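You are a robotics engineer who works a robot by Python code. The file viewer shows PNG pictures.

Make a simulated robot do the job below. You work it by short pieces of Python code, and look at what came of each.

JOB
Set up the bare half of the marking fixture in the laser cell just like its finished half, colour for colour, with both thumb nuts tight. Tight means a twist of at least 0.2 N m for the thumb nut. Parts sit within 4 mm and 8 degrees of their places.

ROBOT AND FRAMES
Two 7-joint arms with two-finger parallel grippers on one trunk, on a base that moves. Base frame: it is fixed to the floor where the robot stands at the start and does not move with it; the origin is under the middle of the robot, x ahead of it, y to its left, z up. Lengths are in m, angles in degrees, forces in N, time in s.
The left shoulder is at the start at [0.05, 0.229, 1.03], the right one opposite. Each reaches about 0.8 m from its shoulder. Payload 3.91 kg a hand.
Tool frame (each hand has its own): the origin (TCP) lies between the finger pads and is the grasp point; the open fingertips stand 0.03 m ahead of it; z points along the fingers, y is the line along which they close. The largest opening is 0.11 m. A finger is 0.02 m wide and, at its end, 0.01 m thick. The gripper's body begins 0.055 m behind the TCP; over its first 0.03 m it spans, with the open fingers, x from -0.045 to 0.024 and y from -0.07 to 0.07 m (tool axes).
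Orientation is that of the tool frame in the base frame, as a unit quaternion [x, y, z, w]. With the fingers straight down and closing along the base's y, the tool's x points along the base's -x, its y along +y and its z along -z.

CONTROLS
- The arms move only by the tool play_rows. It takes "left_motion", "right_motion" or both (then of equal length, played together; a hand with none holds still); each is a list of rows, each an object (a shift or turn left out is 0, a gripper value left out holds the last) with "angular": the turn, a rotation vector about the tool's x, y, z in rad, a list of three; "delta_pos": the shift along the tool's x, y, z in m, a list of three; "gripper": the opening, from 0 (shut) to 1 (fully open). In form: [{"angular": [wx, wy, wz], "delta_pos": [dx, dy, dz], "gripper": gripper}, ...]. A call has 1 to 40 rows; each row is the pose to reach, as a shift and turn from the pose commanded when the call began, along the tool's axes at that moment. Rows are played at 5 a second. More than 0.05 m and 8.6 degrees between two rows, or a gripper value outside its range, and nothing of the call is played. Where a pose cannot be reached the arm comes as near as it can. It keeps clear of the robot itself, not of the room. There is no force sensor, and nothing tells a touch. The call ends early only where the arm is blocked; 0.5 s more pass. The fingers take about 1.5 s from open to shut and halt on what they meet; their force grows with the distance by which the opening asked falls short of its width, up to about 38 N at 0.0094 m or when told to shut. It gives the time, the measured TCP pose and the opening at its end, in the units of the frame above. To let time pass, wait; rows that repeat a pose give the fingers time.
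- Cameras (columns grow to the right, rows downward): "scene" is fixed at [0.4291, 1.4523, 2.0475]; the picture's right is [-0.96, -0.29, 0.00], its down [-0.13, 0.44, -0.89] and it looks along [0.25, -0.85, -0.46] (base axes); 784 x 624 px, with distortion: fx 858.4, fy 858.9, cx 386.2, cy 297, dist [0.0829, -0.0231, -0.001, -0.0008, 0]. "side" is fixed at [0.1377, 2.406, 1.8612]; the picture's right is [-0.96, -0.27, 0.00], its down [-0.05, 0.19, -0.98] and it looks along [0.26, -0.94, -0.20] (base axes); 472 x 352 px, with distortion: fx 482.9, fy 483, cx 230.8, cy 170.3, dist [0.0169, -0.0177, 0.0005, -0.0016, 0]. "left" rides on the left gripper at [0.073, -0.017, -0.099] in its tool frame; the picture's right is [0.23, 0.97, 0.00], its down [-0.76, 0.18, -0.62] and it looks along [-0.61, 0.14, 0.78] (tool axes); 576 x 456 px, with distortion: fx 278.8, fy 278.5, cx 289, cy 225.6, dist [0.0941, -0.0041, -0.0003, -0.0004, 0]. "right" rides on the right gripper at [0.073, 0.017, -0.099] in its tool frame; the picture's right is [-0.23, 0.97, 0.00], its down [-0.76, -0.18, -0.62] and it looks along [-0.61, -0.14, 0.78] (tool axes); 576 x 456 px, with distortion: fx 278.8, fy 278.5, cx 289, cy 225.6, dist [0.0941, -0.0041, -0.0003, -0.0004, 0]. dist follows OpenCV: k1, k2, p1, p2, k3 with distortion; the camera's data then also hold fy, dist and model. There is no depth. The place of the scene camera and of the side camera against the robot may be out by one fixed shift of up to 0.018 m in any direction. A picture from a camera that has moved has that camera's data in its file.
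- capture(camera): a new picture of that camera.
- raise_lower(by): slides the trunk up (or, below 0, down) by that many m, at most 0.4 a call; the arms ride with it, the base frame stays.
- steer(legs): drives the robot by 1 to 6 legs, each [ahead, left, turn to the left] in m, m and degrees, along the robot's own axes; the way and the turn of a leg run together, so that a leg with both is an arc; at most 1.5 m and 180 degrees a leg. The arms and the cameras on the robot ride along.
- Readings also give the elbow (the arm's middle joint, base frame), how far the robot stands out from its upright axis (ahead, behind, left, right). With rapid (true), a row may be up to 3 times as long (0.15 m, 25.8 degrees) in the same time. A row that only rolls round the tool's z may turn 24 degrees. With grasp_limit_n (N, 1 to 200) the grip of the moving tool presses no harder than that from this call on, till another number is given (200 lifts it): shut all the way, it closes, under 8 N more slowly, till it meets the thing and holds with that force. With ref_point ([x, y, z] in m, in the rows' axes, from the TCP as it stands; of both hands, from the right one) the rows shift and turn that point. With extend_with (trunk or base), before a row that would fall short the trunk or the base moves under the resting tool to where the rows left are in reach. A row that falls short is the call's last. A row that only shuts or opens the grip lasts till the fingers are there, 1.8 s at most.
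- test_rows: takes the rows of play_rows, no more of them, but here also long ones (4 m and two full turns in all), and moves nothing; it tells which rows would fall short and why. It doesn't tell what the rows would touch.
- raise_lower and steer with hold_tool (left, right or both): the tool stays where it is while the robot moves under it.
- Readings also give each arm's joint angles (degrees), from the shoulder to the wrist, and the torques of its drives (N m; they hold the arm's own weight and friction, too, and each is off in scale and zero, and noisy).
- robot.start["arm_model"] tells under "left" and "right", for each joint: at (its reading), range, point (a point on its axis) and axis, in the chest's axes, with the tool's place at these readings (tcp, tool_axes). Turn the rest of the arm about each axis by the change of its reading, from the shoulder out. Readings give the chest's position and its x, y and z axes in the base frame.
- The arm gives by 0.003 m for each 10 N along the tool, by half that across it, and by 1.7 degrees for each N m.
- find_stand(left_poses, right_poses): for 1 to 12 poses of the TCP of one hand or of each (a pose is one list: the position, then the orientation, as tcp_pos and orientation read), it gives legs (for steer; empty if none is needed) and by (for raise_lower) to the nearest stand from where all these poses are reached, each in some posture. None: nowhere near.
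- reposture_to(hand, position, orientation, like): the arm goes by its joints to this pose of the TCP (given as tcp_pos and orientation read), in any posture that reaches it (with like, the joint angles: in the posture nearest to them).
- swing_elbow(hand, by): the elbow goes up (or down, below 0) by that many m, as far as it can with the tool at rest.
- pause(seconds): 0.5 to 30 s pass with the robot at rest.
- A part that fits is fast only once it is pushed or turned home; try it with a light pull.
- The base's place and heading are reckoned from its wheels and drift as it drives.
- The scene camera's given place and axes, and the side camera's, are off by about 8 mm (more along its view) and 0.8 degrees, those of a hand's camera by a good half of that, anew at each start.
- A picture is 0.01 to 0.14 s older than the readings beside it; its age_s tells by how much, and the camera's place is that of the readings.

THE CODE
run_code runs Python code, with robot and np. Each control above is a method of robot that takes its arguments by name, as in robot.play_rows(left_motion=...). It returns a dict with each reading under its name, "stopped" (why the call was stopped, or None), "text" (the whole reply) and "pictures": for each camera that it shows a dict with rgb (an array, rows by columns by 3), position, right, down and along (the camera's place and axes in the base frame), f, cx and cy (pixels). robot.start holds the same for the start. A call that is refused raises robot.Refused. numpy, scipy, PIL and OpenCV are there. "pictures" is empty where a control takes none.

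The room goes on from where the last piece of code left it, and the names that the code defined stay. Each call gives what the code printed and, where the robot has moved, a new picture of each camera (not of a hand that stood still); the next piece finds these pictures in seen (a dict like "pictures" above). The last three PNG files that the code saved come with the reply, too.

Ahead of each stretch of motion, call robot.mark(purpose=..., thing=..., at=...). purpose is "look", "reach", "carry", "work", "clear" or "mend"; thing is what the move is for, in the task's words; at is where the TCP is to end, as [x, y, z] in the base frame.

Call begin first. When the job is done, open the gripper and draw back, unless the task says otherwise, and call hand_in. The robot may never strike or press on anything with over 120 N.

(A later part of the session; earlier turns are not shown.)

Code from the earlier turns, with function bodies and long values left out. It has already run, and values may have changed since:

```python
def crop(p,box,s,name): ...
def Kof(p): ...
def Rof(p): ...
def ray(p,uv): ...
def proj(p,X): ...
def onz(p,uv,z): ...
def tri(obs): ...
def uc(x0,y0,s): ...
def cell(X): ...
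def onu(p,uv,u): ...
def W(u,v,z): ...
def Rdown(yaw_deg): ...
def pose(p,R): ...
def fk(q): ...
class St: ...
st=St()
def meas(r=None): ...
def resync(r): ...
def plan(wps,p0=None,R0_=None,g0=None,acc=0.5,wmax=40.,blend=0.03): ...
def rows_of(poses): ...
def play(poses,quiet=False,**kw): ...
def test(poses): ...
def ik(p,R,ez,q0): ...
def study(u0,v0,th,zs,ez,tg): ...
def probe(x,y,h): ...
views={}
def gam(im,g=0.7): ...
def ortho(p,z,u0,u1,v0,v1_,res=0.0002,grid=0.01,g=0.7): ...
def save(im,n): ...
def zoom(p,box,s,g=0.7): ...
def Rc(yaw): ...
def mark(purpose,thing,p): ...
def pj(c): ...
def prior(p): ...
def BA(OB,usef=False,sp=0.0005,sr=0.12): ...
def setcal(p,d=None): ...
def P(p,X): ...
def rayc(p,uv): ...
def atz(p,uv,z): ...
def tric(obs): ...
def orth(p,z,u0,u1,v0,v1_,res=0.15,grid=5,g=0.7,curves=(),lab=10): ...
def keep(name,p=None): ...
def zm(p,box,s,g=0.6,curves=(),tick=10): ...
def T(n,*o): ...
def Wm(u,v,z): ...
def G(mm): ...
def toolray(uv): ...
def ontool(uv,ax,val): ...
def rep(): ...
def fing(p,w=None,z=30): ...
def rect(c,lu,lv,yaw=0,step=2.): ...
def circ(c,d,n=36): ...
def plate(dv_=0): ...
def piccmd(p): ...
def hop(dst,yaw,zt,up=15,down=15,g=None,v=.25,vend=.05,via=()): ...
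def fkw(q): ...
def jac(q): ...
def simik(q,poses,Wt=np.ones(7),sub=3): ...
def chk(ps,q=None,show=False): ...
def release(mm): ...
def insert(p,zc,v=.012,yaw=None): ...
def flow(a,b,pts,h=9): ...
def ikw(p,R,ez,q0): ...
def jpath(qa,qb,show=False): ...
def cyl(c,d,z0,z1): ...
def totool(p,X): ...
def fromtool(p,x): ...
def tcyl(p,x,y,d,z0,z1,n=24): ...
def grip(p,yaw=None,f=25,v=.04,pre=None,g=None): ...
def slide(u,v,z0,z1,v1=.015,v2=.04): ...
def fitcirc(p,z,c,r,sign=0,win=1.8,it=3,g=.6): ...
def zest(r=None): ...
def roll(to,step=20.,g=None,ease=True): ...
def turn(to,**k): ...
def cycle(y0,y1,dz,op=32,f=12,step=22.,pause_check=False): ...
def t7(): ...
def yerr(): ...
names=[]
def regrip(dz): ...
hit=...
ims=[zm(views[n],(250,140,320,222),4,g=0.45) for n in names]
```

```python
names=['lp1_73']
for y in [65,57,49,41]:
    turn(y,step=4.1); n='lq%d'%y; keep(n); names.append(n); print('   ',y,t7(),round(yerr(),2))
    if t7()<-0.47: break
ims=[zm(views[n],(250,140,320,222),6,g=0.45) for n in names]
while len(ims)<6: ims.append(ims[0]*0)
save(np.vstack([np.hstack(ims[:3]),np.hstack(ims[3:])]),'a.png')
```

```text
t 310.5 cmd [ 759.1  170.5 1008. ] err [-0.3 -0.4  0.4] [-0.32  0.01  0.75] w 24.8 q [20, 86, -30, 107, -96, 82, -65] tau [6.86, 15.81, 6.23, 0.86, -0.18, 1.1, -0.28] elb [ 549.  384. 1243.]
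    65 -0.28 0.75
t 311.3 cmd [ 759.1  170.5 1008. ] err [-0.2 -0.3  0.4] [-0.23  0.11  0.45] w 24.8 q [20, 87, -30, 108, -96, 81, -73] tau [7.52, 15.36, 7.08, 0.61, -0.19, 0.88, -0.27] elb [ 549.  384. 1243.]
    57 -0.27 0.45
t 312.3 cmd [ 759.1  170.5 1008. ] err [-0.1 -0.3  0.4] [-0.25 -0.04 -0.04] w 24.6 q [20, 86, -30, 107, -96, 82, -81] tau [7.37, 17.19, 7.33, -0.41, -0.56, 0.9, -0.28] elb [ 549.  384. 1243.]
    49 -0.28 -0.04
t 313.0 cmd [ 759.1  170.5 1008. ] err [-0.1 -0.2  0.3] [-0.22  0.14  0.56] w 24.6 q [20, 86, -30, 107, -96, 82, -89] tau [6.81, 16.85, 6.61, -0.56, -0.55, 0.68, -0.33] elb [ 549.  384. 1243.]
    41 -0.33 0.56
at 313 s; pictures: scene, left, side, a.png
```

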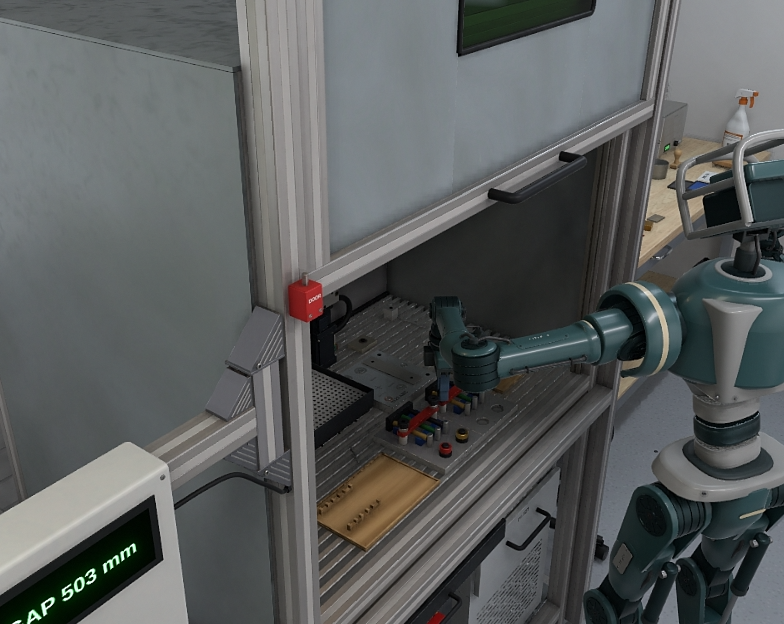

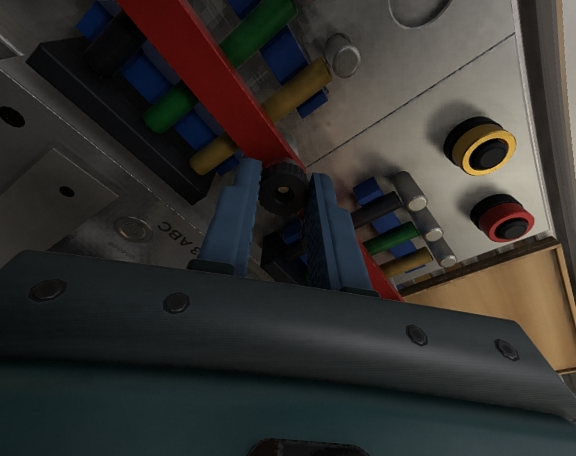

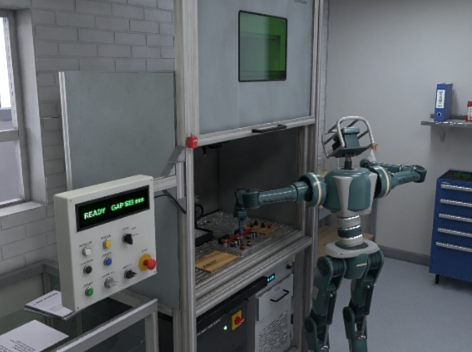

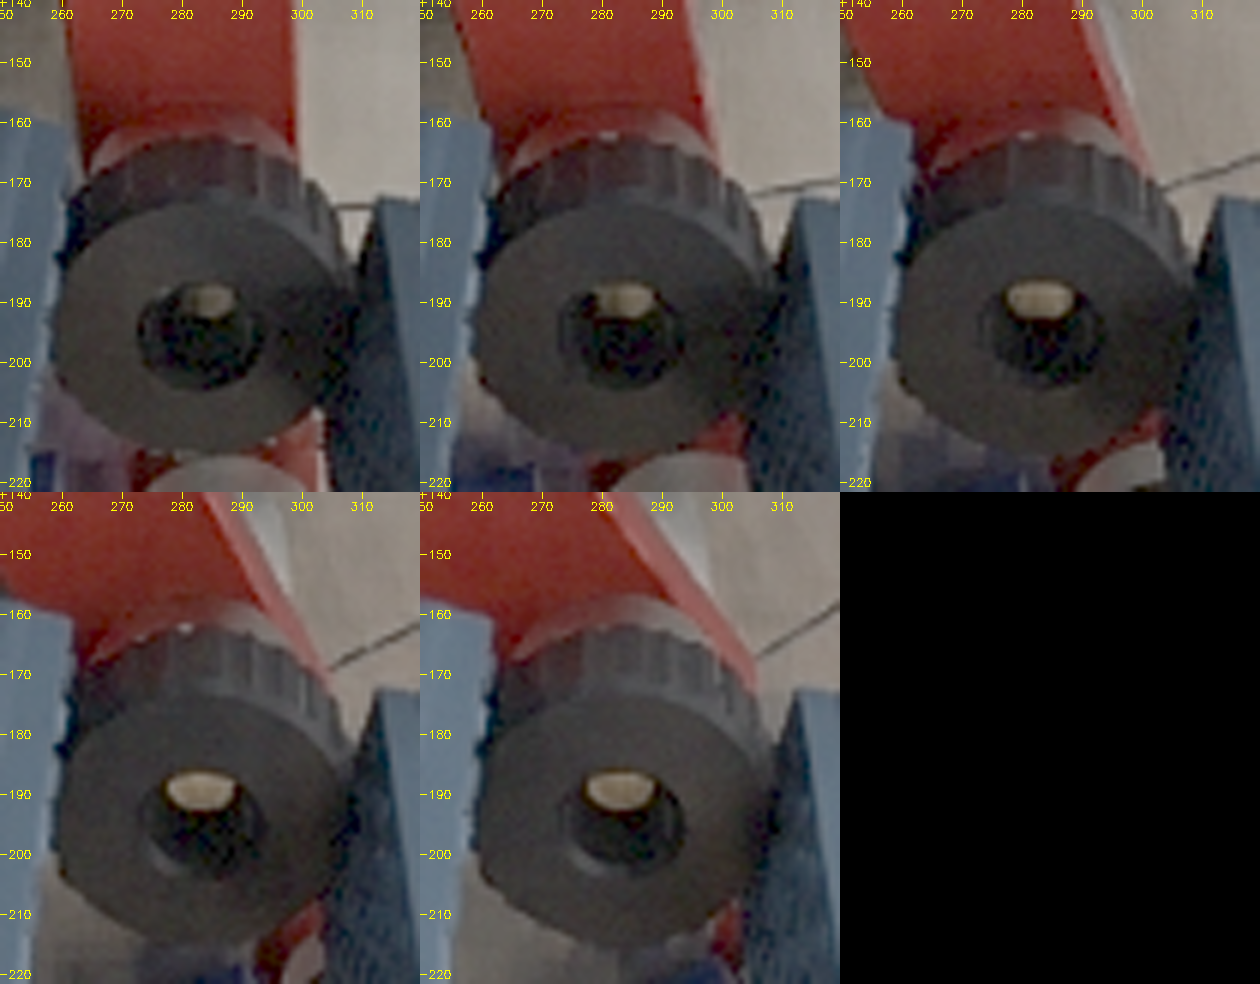

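```python
mark('work','left thumb nut',st.p)
regrip(0.0); keep('lr140'); names=['lr140']
for y in [122,104,86,68,50]:
    turn(y,step=9.1); n='lr%d'%y; keep(n); names.append(n); print('   ',y,t7(),round(yerr(),2))
    if t7()<-0.5: break
ims=[zm(views[n],(250,140,320,222),6,g=0.45) for n in names]
while len(ims)<6: ims.append(ims[0]*0)
save(np.vstack([np.hstack(ims[:3]),np.hstack(ims[3:])]),'a.png')
```

```text
t 315.7 cmd [ 759.1  170.5 1008. ] err [-1.  -0.4  0.6] [-0.32  0.17 -0.1 ] w 24.8 q [19, 87, -29, 108, -96, 82, 10] tau [7.47, 16.15, 6.95, 0.33, -0.62, 0.07, -0.06] elb [ 549.  384. 1243.]
t 316.5 cmd [ 759.1  170.5 1008. ] err [-0.6 -0.7  0.7] [-0.43  0.15  0.44] w 24.5 q [20, 86, -29, 107, -96, 82, -8] tau [8.11, 14.97, 7.33, -0.14, -0.88, 0.21, -0.41] elb [ 549.  384. 1243.]
    122 -0.41 0.44
t 317.2 cmd [ 759.1  170.5 1008. ] err [-0.6 -0.5  0.6] [-0.15  0.21  0.51] w 24.2 q [20, 86, -29, 107, -96, 82, -26] tau [7.75, 16.24, 7.23, -0.18, -0.68, -0.01, -0.49] elb [ 552.  382. 1243.]
    104 -0.49 0.51
t 317.9 cmd [ 759.1  170.5 1008. ] err [-0.  -0.5  1.4] [0.23 0.12 0.75] w 24.7 q [20, 86, -29, 107, -96, 82, -43] tau [7.13, 15.12, 7.13, 0.79, -0.33, -0.22, -0.63] elb [ 555.  387. 1241.]
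    86 -0.63 0.75
at 318 s; pictures: scene, left, side, a.png
```

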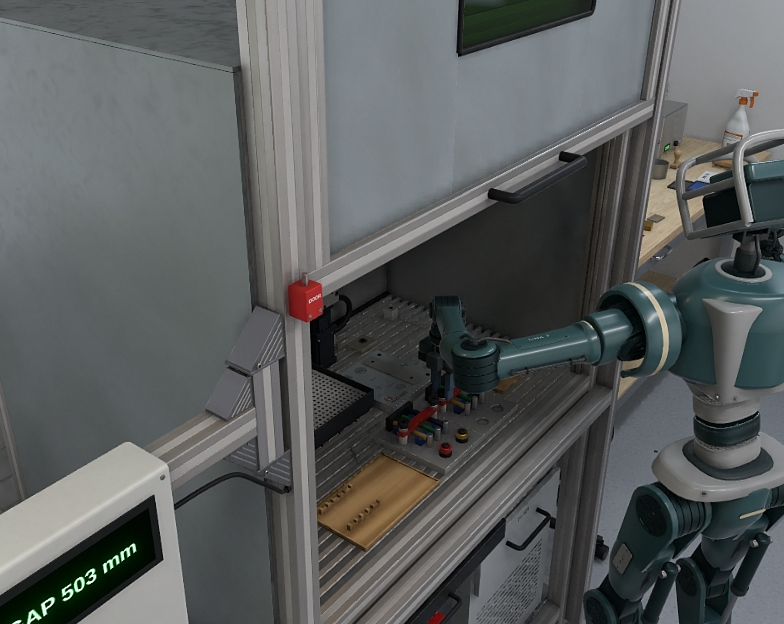

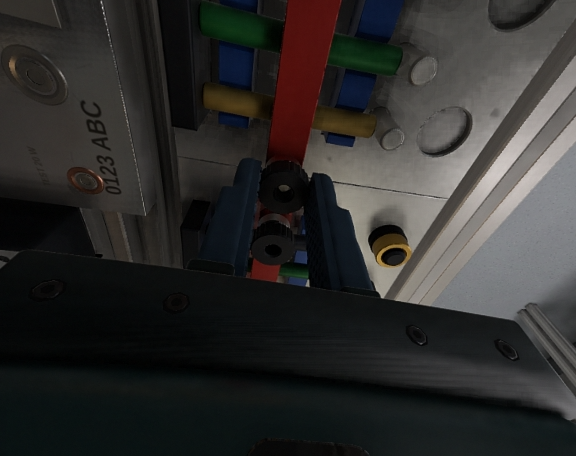

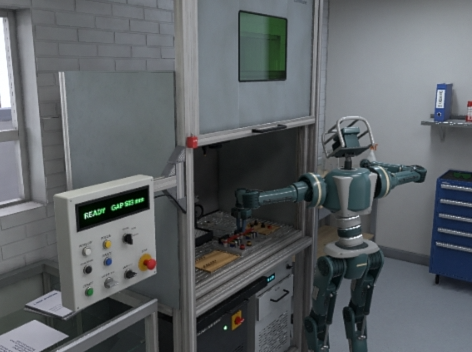

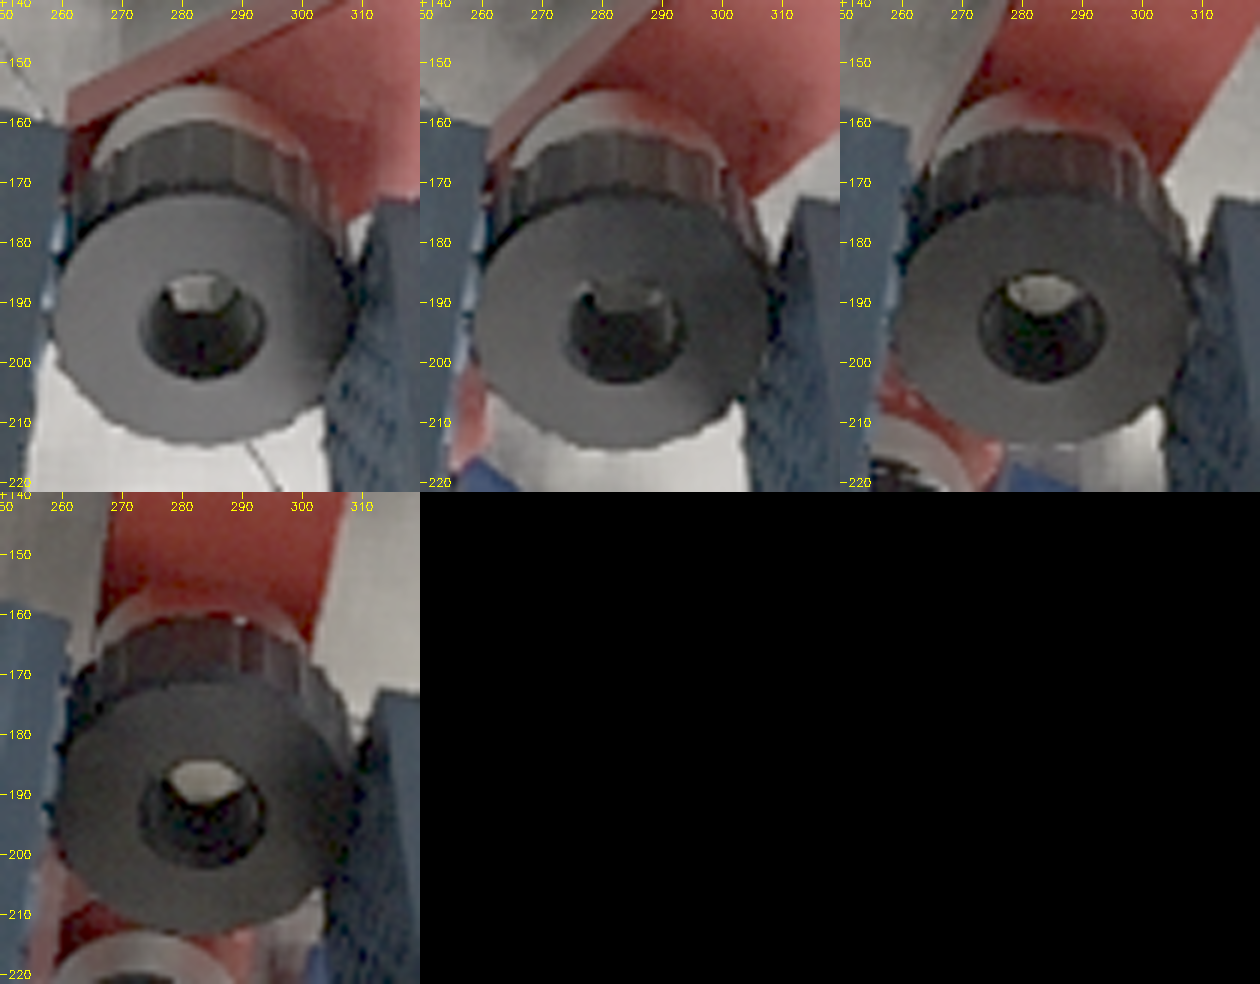

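```python
mark('clear','left thumb nut',st.p+[0,0,.02])
play([(st.p.copy(),st.R,G(34))],quiet=True)
mark('reach','right thumb nut',Wm(759.1,57.6,1009))
w=[dict(p=Wm(759.1,170.5,1026),v=.08,b=0),
   dict(p=Wm(759.1,165,1036),R=Rc(84),v=.2,b=.012),
   dict(p=Wm(759.1,62,1036),R=Rc(56),v=.22,b=.012),
   dict(p=Wm(759.1,57.6,1027),R=Rc(55),v=.08,b=0)]
ps=plan(w); chk(ps); play(ps); st.yaw=55
k=keep('rr0'); piccmd(k); print(fitcirc(k,989.5,(759.1,57.6),12.3),fitcirc(k,989.5,(759.1,57.6),4.8))
save(orth(k,989.5,725,795,20,95,res=0.1,g=0.5,curves=[circ((759.1,57.6,989.5),25.3)]),'b.png')
```

```text
rows 7 end q [  39.   62.  -34.  107. -108.  104.  -63.] margin [ 87.  60. 113.  35.  56.  10. 109.] elbow z 1151.0 1242.0 max dq 6.8
t 320.4 cmd [ 759.1   57.6 1027. ] err [ 0.9 -0.4  1.1] [0.02 0.16 0.02] w 33.6 q [39, 62, -34, 107, -109, 104, -63] tau [10.35, 9.3, 6.89, 2.38, 0.02, -0.07, 0.03] elb [ 605.  309. 1154.]
pic-cmd [-0.5  0.3  0.8] [ 0.06  0.18 -0.13] tt [ 759.3   57.6 1027.6]
(array([758.9511,  57.1165]), np.float64(12.426599115887651), np.int64(40)) (array([758.2608,  57.7452]), np.float64(4.530564343385821), np.int64(50))
at 320 s; pictures: scene, left, side, b.png
```

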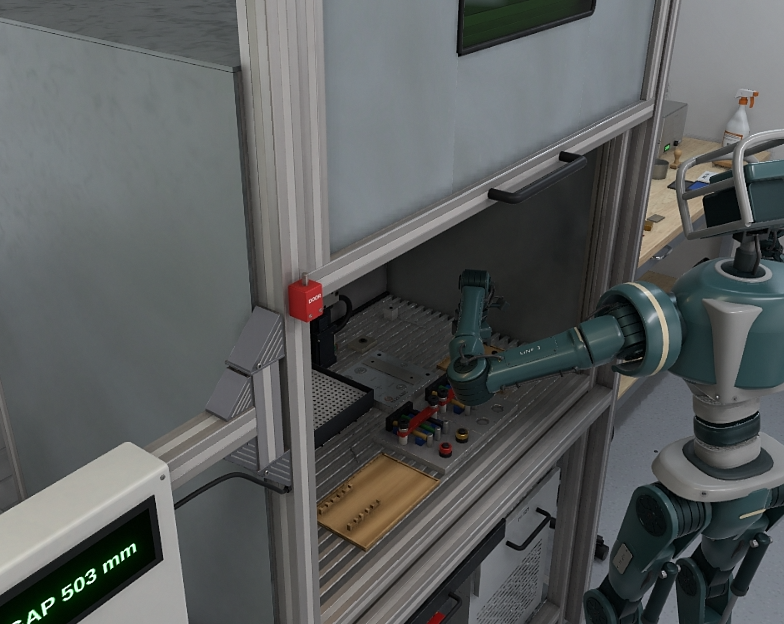

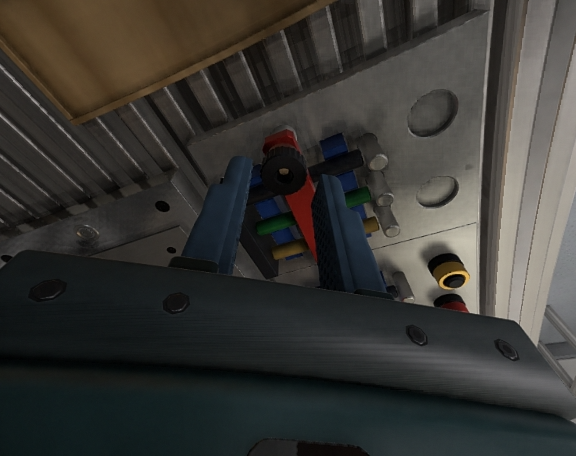

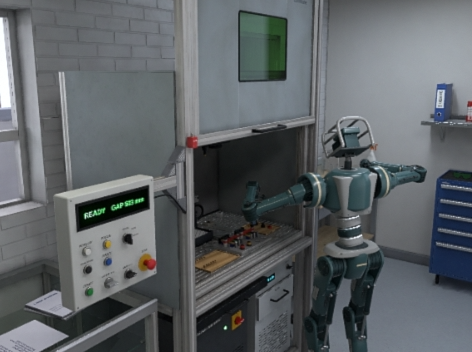

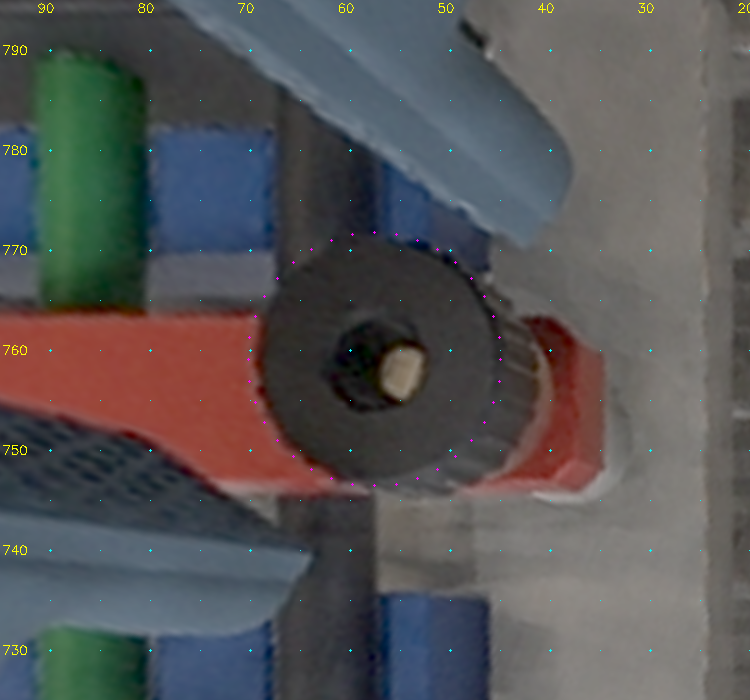

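```python
grip((758.9,57.5,1008.2),f=200,v=.05); keep('rr55'); names=['rr55']
mark('work','right thumb nut',st.p)
for y in [47,37,27,17,5]:
    turn(y,step=5.1); n='rr%d'%y; keep(n); names.append(n); print('   ',y,t7(),round(yerr(),2))
    if t7()<-0.56: break
ims=[zm(views[n],(250,140,320,222),6,g=0.45) for n in names]
while len(ims)<6: ims.append(ims[0]*0)
save(np.vstack([np.hstack(ims[:3]),np.hstack(ims[3:])]),'a.png')
```

```text
t 321.8 cmd [ 758.9   57.5 1008.2] err [-0.6  0.3  1.1] [0.11 0.23 0.02] w 24.6 q [37, 62, -35, 106, -110, 101, -64] tau [10.84, 8.75, 6.12, 2.3, -0.03, -0.06, -0.09] elb [ 600.  307. 1147.]
t 322.6 cmd [ 758.9   57.5 1008.2] err [-0.6  0.3  1.1] [0.19 0.13 0.32] w 24.6 q [38, 62, -36, 106, -110, 101, -71] tau [11.44, 10.82, 6.89, 2.23, -0.46, -0.19, -0.43] elb [ 603.  309. 1154.]
    47 -0.43 0.32
t 323.3 cmd [ 758.9   57.5 1008.2] err [-0.2  0.8  1.1] [-0.11  0.2   0.51] w 24.8 q [38, 63, -37, 106, -109, 100, -81] tau [10.9, 9.95, 6.59, 2.88, -0.02, 0.15, -0.53] elb [ 600.  308. 1155.]
    37 -0.53 0.51
t 324.1 cmd [ 758.9   57.5 1008.2] err [0.2 0.8 1.7] [0.06 0.15 0.37] w 24.6 q [39, 63, -38, 106, -109, 100, -91] tau [11.32, 9.43, 6.28, 1.86, 0.1, 0.08, -0.52] elb [ 602.  311. 1159.]
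    27 -0.52 0.37
t 324.8 cmd [ 758.9   57.5 1008.2] err [0.2 0.7 1.6] [-0.11 -0.04  0.74] w 24.3 q [40, 63, -39, 106, -109, 99, -100] tau [11.0, 8.02, 6.01, 3.42, 0.51, 0.2, -0.67] elb [ 604.  310. 1159.]
    17 -0.67 0.74
at 325 s; pictures: scene, left, side, a.png
```

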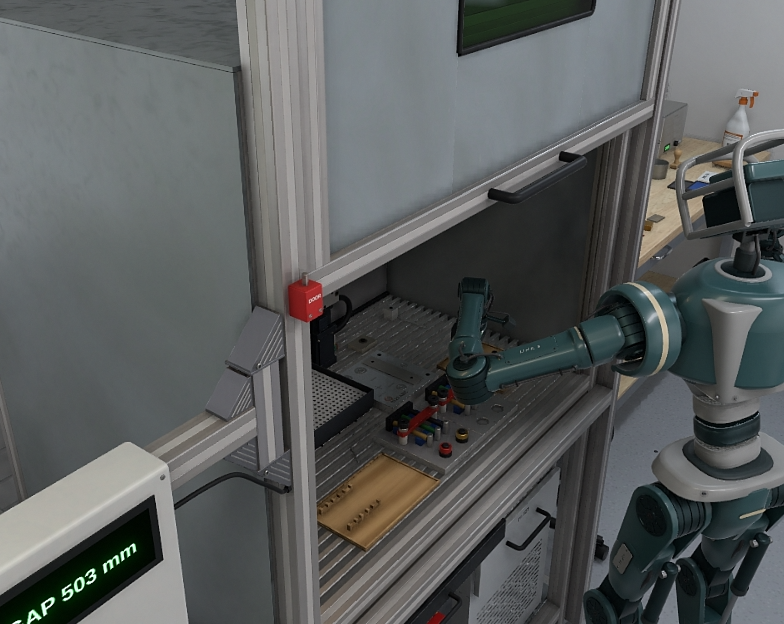

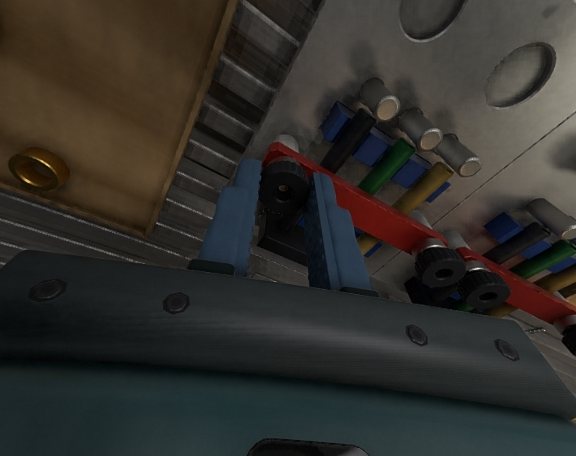

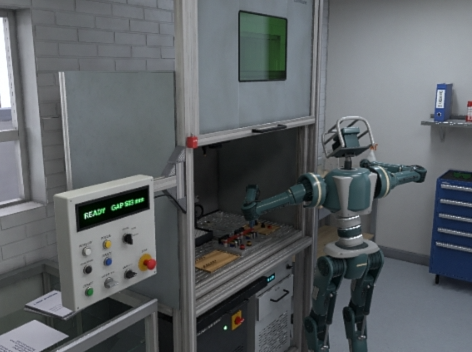

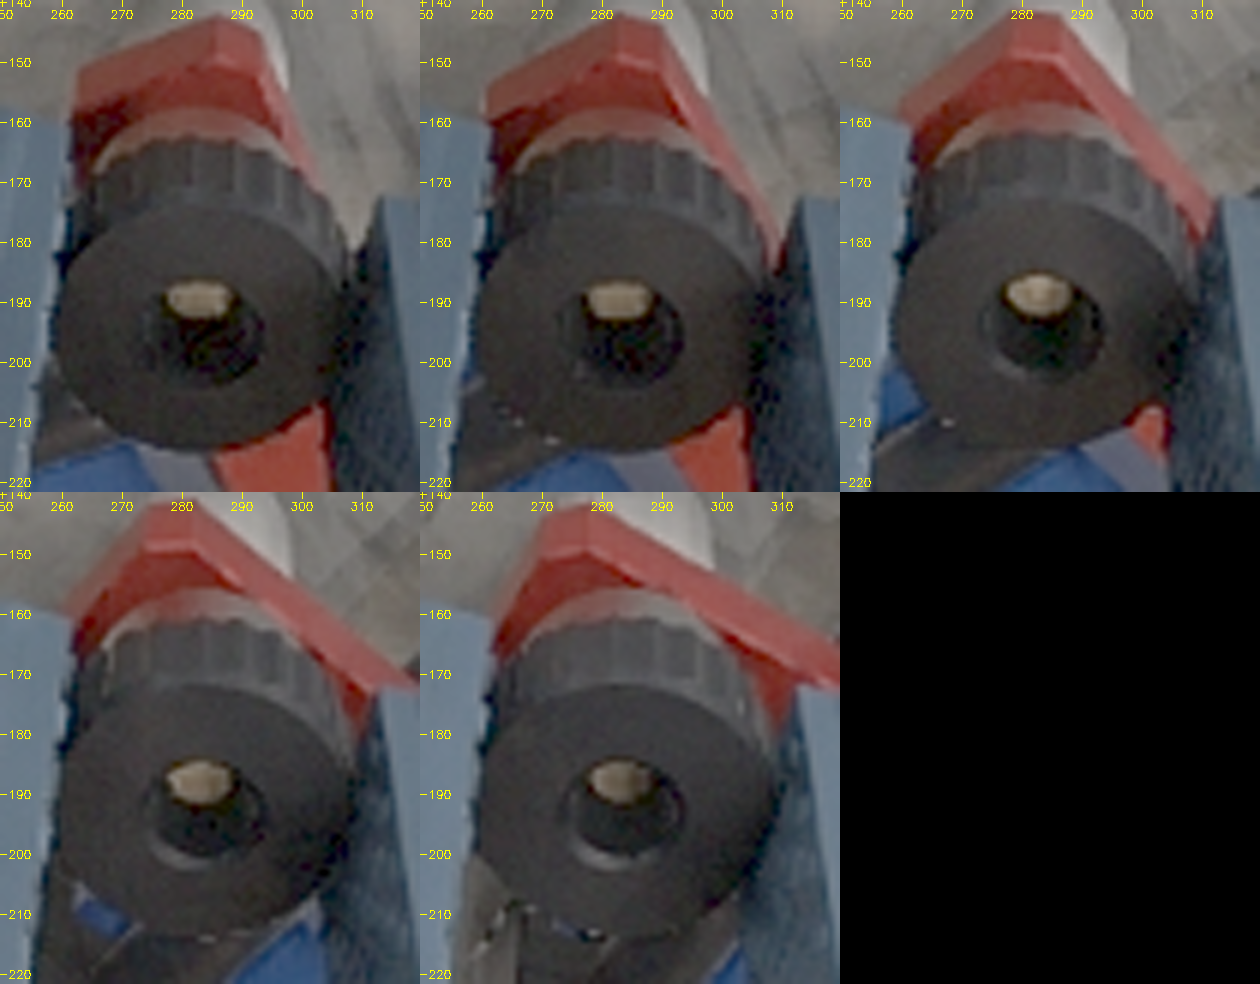

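```python
mark('clear','right thumb nut',st.p+[0,0,.02])
play([(st.p.copy(),st.R,G(34))],quiet=True,grasp_limit_n=25)
mark('reach','black puck',Wm(784.9,-103.2,972))
ps=hop((784.9,-103.2,992),13,1038,up=17,down=12,g=G(27)); chk(ps); play(ps); st.yaw=13
k=keep('k2a'); piccmd(k)
print(fitcirc(k,954.4,(784.9,-103.2),7.5),fitcirc(k,937.2,(784.9,-103.2),14))
cs=cyl((784.9,-103.2),16,937.2,954.4)+cyl((784.9,-103.2),28,924.1,937.2)
save(zm(k,(235,105,335,215),8,g=0.45,curves=cs),'a.png')
```

```text
rows 9 end q [  56.   35.  -50.   84. -120.  103. -101.] margin [107.  58.  97.  37.  44.   6.  71.] elbow z 1122.0 1162.0 max dq 8.1
t 327.7 cmd [ 784.9 -103.2  992. ] err [ 1.5 -0.2  1.5] [0.19 0.18 0.15] w 27.5 q [62, 38, -60, 84, -114, 98, -98] tau [15.81, 3.18, 6.57, 2.61, 0.09, 0.07, -0.1] elb [ 663.  167. 1149.]
pic-cmd [ 0.7 -0.4  1.4] [0.15 0.17 0.01] tt [ 785.6 -103.4  993. ]
(array([ 783.5851, -103.449 ]), np.float64(7.527374675720153), np.int64(46)) (array([ 784.5956, -103.0771]), np.float64(13.86753908540579), np.int64(39))
at 328 s; pictures: scene, left, side, a.png
```

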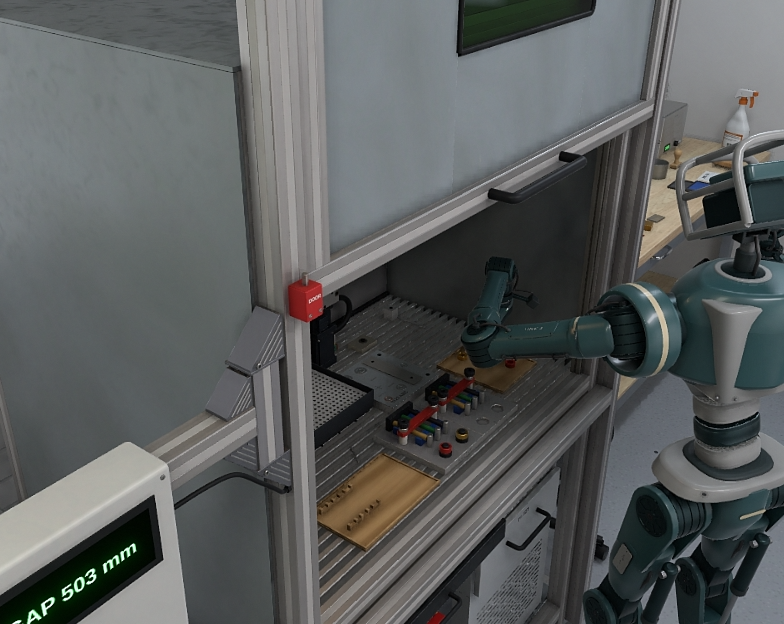

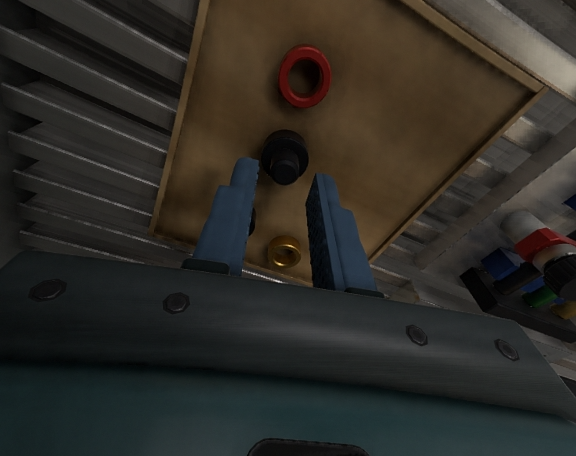

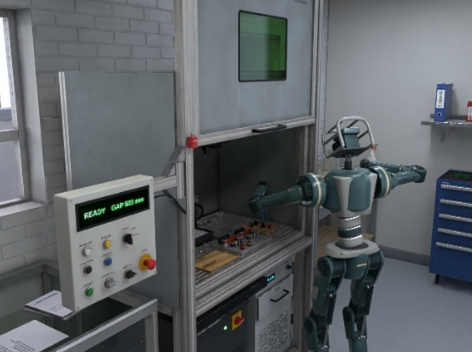

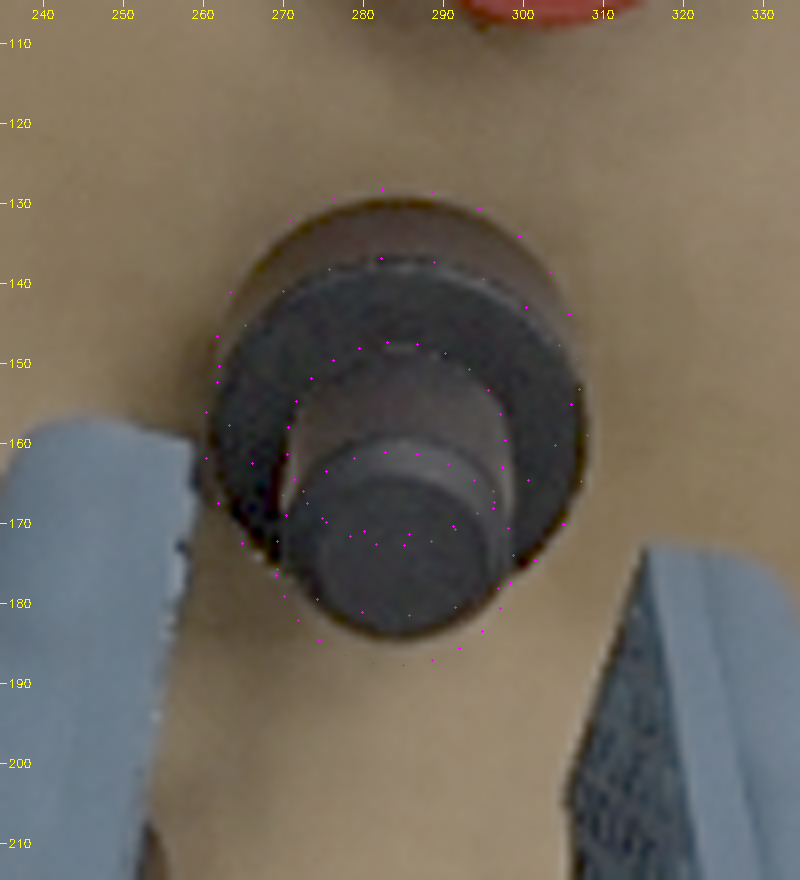

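```python
grip((784.4,-103.0,971.2),f=20,v=.05)
k=keep('k2b'); piccmd(k); zk=k['tt'][2]*1e3-924.1; print('zk',zk)
assert 0.013<st.last['left_width']<0.018
dst=(665.3,146.2,986.3)
ps=hop(dst,13,1040,up=15,down=12); chk(ps)
mark('carry','black puck',Wm(665.3,146.2,976))
play(ps)
k=keep('k2c'); piccmd(k)
cs=tcyl(k,0,0,28,zk-13.1,zk)+[circ((665.3,146.2,933.6),30.5)]
save(np.hstack([zm(views['k2b'],(240,115,330,215),7,g=0.45,curves=tcyl(views['k2b'],0,0,28,zk-13.1,zk)),zm(k,(240,115,330,215),7,g=0.5,curves=cs)]),'a.png')
```

```text
t 329.7 cmd [ 784.4 -103.   971.2] err [-0.4  0.4  2.1] [0.19 0.18 0.15] w 14.6 q [60, 38, -61, 83, -115, 96, -98] tau [16.12, 2.74, 6.39, 2.82, 0.03, 0.05, -0.08] elb [ 659.  168. 1142.]
pic-cmd [-0.8 -0.2  0.6] [ 0.1   0.26 -0.01] tt [ 784.  -102.9  972.1]
zk 47.984747364258965
rows 12 end q [  38.   95.  -59.  128. -100.   72. -101.] margin [104.  50.  86.  15.  50.  11.  70.] elbow z 1143.0 1283.0 max dq 11.8
t 332.5 cmd [665.3 146.2 986.3] err [ 0.7 -0.9  0.3] [0.04 0.25 0.15] w 14.6 q [38, 94, -58, 128, -100, 72, -101] tau [5.11, 10.3, 5.98, 1.09, 0.04, 0.08, -0.01] elb [ 536.  395. 1276.]
pic-cmd [1.2 0.5 1. ] [ 0.08  0.2  -0.02] tt [665.9 146.1 986.7]
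at 333 s; pictures: scene, left, side, a.png
```

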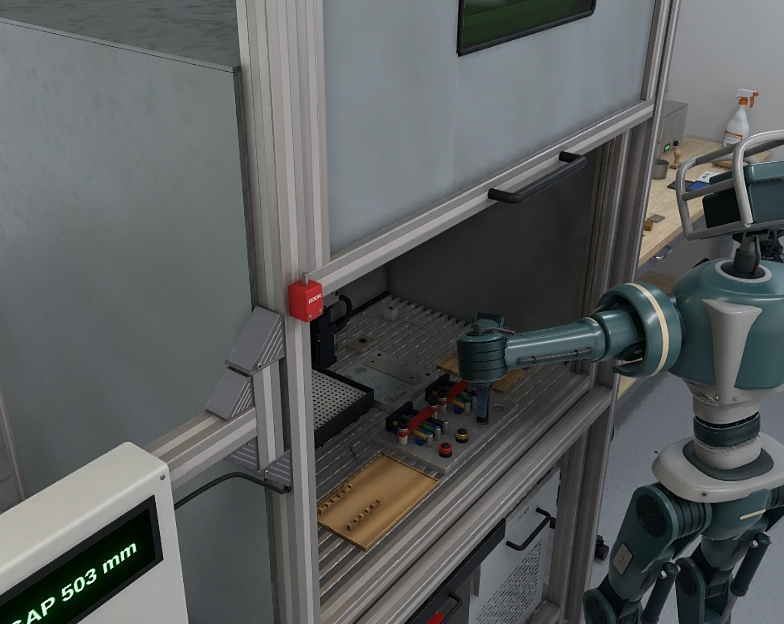

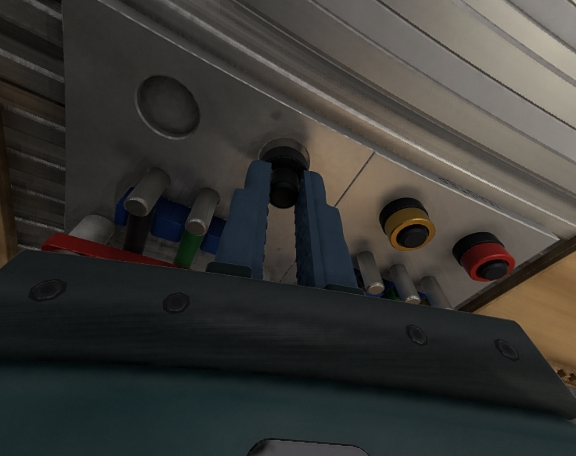

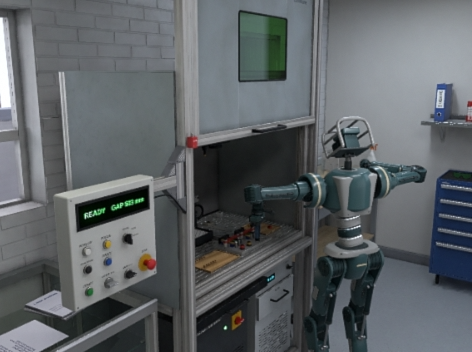

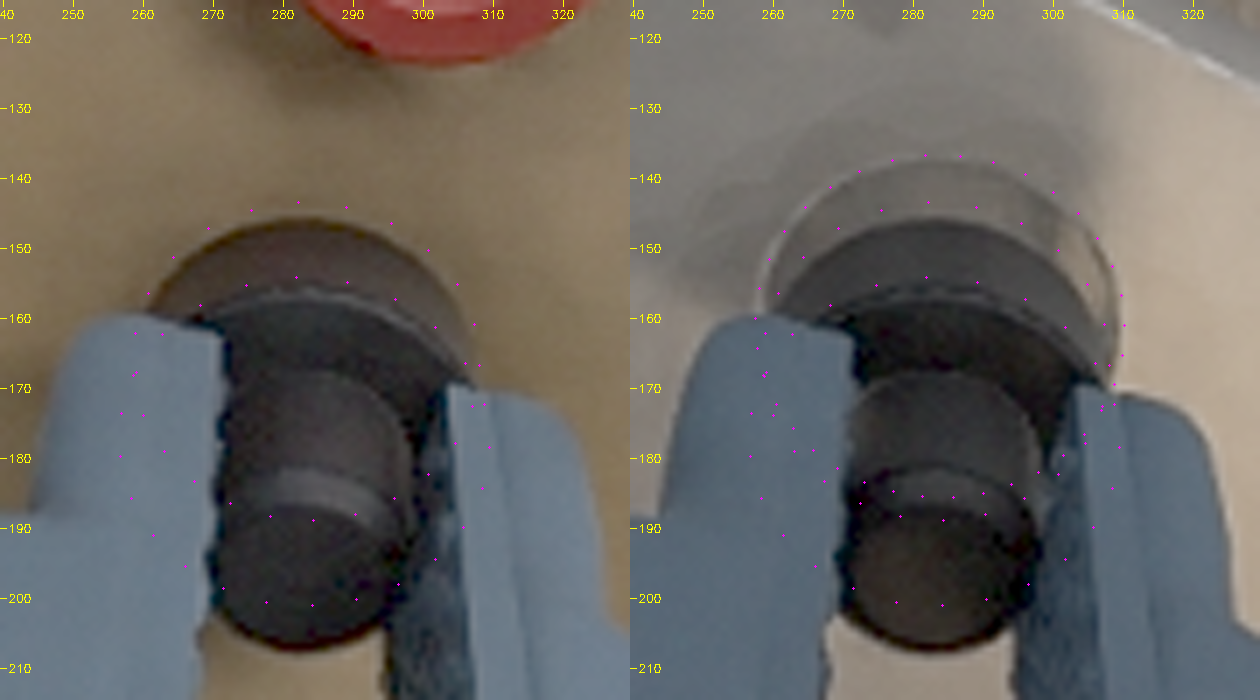

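```python
k=views['k2c']
print('pocketL',fitcirc(k,933.6,(665.3,146.2),15.2),'pocketR',fitcirc(k,933.6,(665.3,82.2),15.2))
cs=tcyl(k,-1.2,0,27.8,zk-13.1,zk-.5)+tcyl(k,-1.2,0,15.5,zk-28.3,zk-13.1)+[circ((665.5,146.2,933.6),30.3)]
a=zm(k,(240,115,330,215),7,g=0.5,curves=cs)
b=zm(k,(125,60,215,160),7,g=0.6,curves=cyl((665.3,82.2),30.5,929.6,933.6))
save(np.hstack([a,b]),'a.png')
def mp(c,zf): return [circ((c[0],c[1],933.6),28),circ((c[0],c[1],zf+13.1),28),circ((c[0],c[1],zf+13.1+11.5),25.5),circ((c[0],c[1],zf+30.3),12)]
a=zm(k,(370,185,450,260),8,g=0.5,curves=mp((665.3,233.2),929.6))
v=views['lq41']; b=zm(v,(440,110,520,185),8,g=0.5,curves=mp((665.3,233.2),929.6))
save(np.hstack([a,b]),'b.png')
```

```text
pocketL (array([665.4117, 146.2547]), np.float64(14.954977748355414), np.int64(43)) pocketR (array([664.8474,  82.201 ]), np.float64(14.421639304857953), np.int64(56))
at 333 s; pictures: a.png, b.png
```

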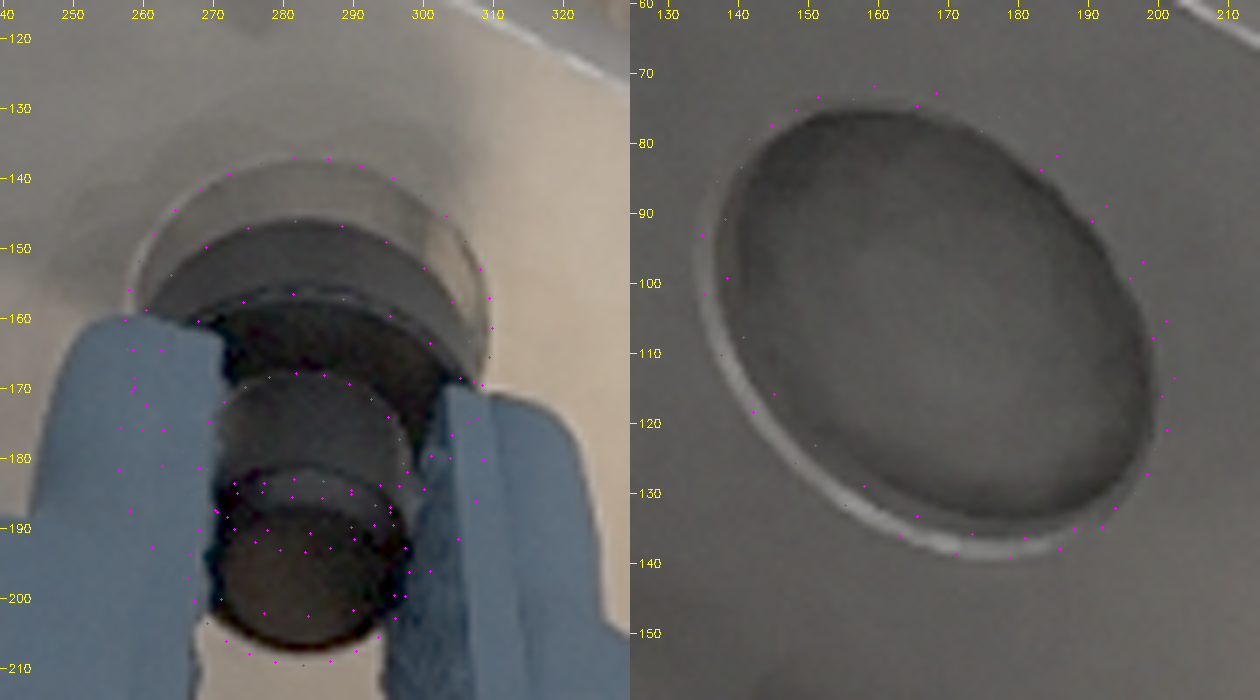

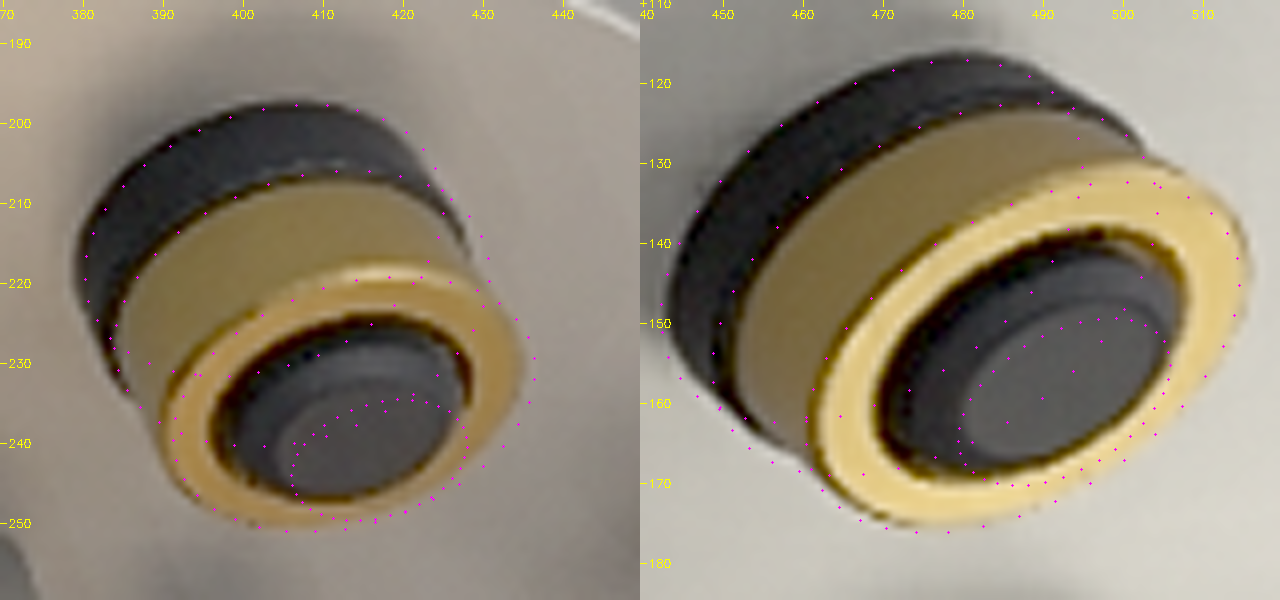

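```python
mark('carry','black puck',Wm(663.8,146.1,976.4))
ps=plan([dict(p=Wm(663.8,146.1,983.5),v=.02,b=.001),dict(p=Wm(663.8,146.1,976.4),v=.014)])
play(ps); k=keep('k2d'); piccmd(k); print(zest())
cs=mp((665.3,146.2),929.6)[:2]+[circ((665.3,146.2,933.6),30.5)]
save(np.hstack([zm(views['k2c'],(240,115,330,215),7,g=0.5),zm(k,(240,115,330,215),7,g=0.5,curves=cs)]),'a.png')
```

```text
t 333.6 cmd [663.8 146.1 976.4] err [ 0.4 -0.3  1.4] [0.08 0.14 0.15] w 14.6 q [37, 94, -59, 127, -101, 70, -100] tau [4.86, 10.44, 5.14, 1.01, -0.01, 0.03, -0.04] elb [ 533.  396. 1272.]
pic-cmd [0.9 0.1 0.1] [ 0.13  0.13 -0.  ] tt [664.2 146.  976.9]
(977.8, np.float64(977.0))
at 334 s; pictures: scene, left, side, a.png
```

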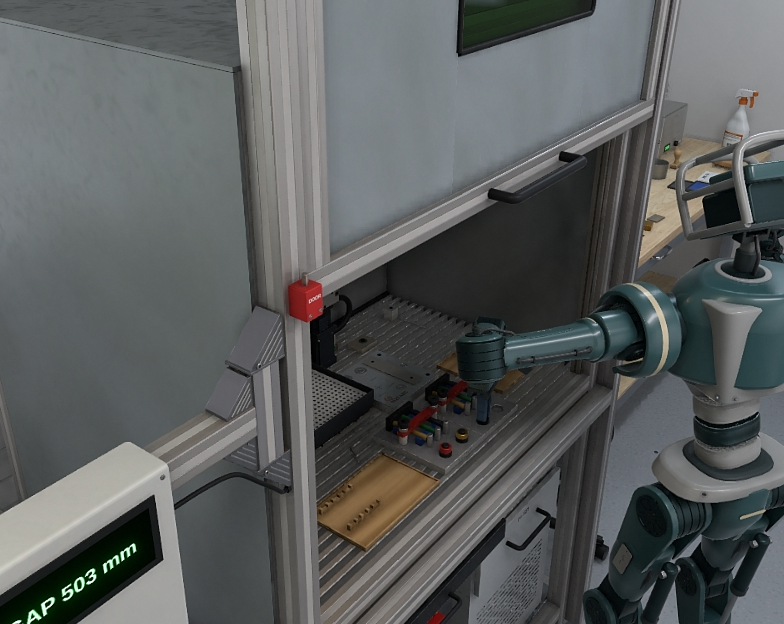

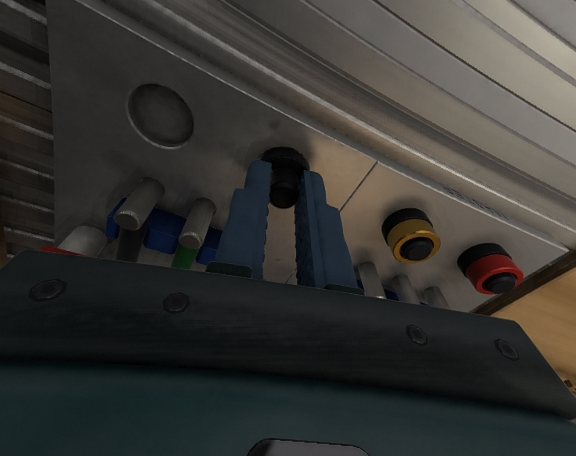

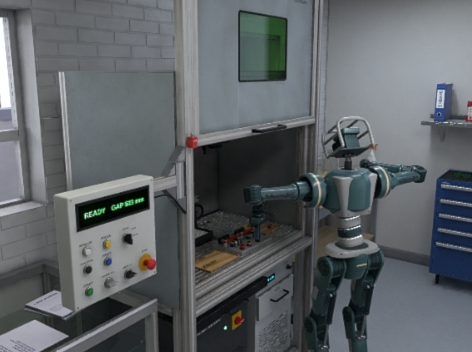

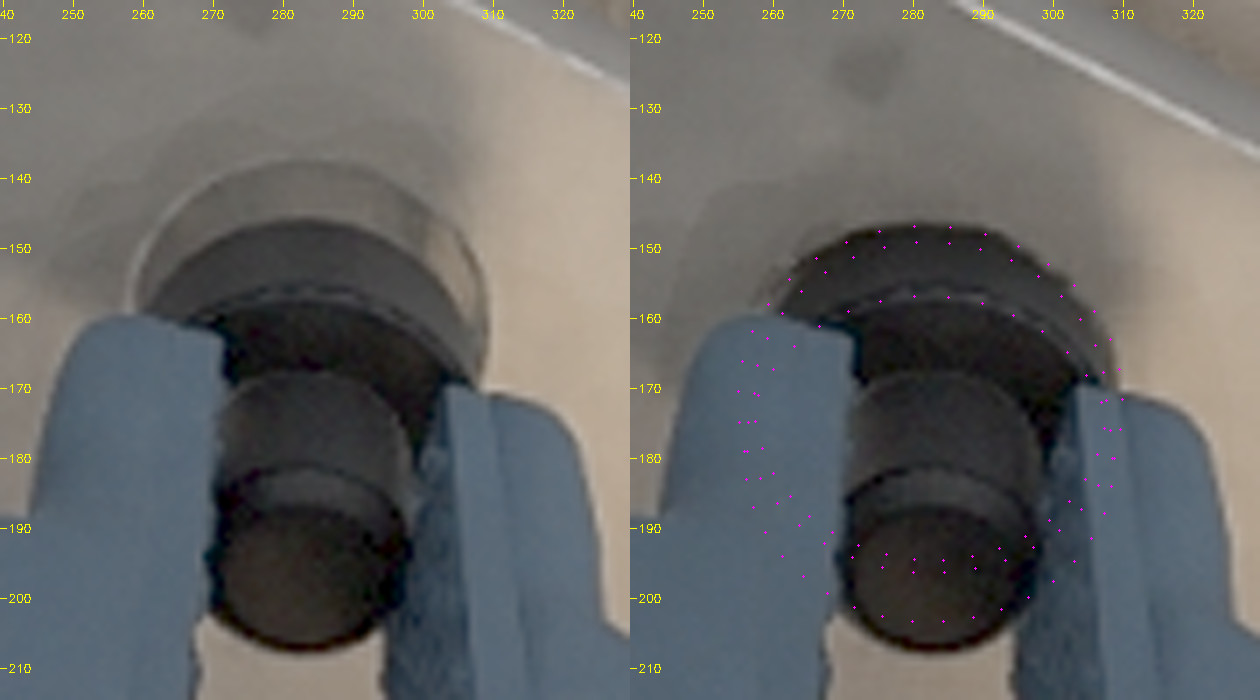

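```python
mark('clear','black puck',st.p+[0,0,.02])
release(27)
mark('reach','second black puck',Wm(843.2,-113.4,972))
ps=hop((842.8,-113.3,991.5),13,1042,up=18,down=12,g=G(27)); chk(ps); play(ps)
k=keep('k1a'); piccmd(k)
print(fitcirc(k,954.4,(843.2,-113.4),5.8,win=1.2),fitcirc(k,937.2,(843.2,-113.4),14))
cs=cyl((843.2,-113.4),15.5,937.2,952.4)+cyl((843.2,-113.4),27.8,924.6,937.2)
save(zm(k,(235,105,335,215),8,g=0.45,curves=cs),'a.png')
```

```text
rows 12 end q [  66.   31.  -59.   65. -116.   96. -110.] margin [101.  51.  88.  15.  48.  11.  62.] elbow z 1157.0 1280.0 max dq 13.5
t 337.0 cmd [ 842.8 -113.3  991.5] err [ 0.5 -0.   0.8] [0.19 0.18 0.15] w 26.7 q [66, 31, -60, 65, -116, 96, -110] tau [18.16, 2.03, 5.35, 2.55, -0.05, 0.02, -0.03] elb [ 668.  125. 1164.]
pic-cmd [ 0.7 -0.9  0.2] [ 0.06  0.31 -0.  ] tt [ 843.2 -113.6  991.8]
(array([ 842.8356, -113.6441]), np.float64(6.326012833734563), np.int64(42)) (array([ 842.6117, -113.4929]), np.float64(13.885024989796582), np.int64(40))
at 337 s; pictures: scene, left, side, a.png
```

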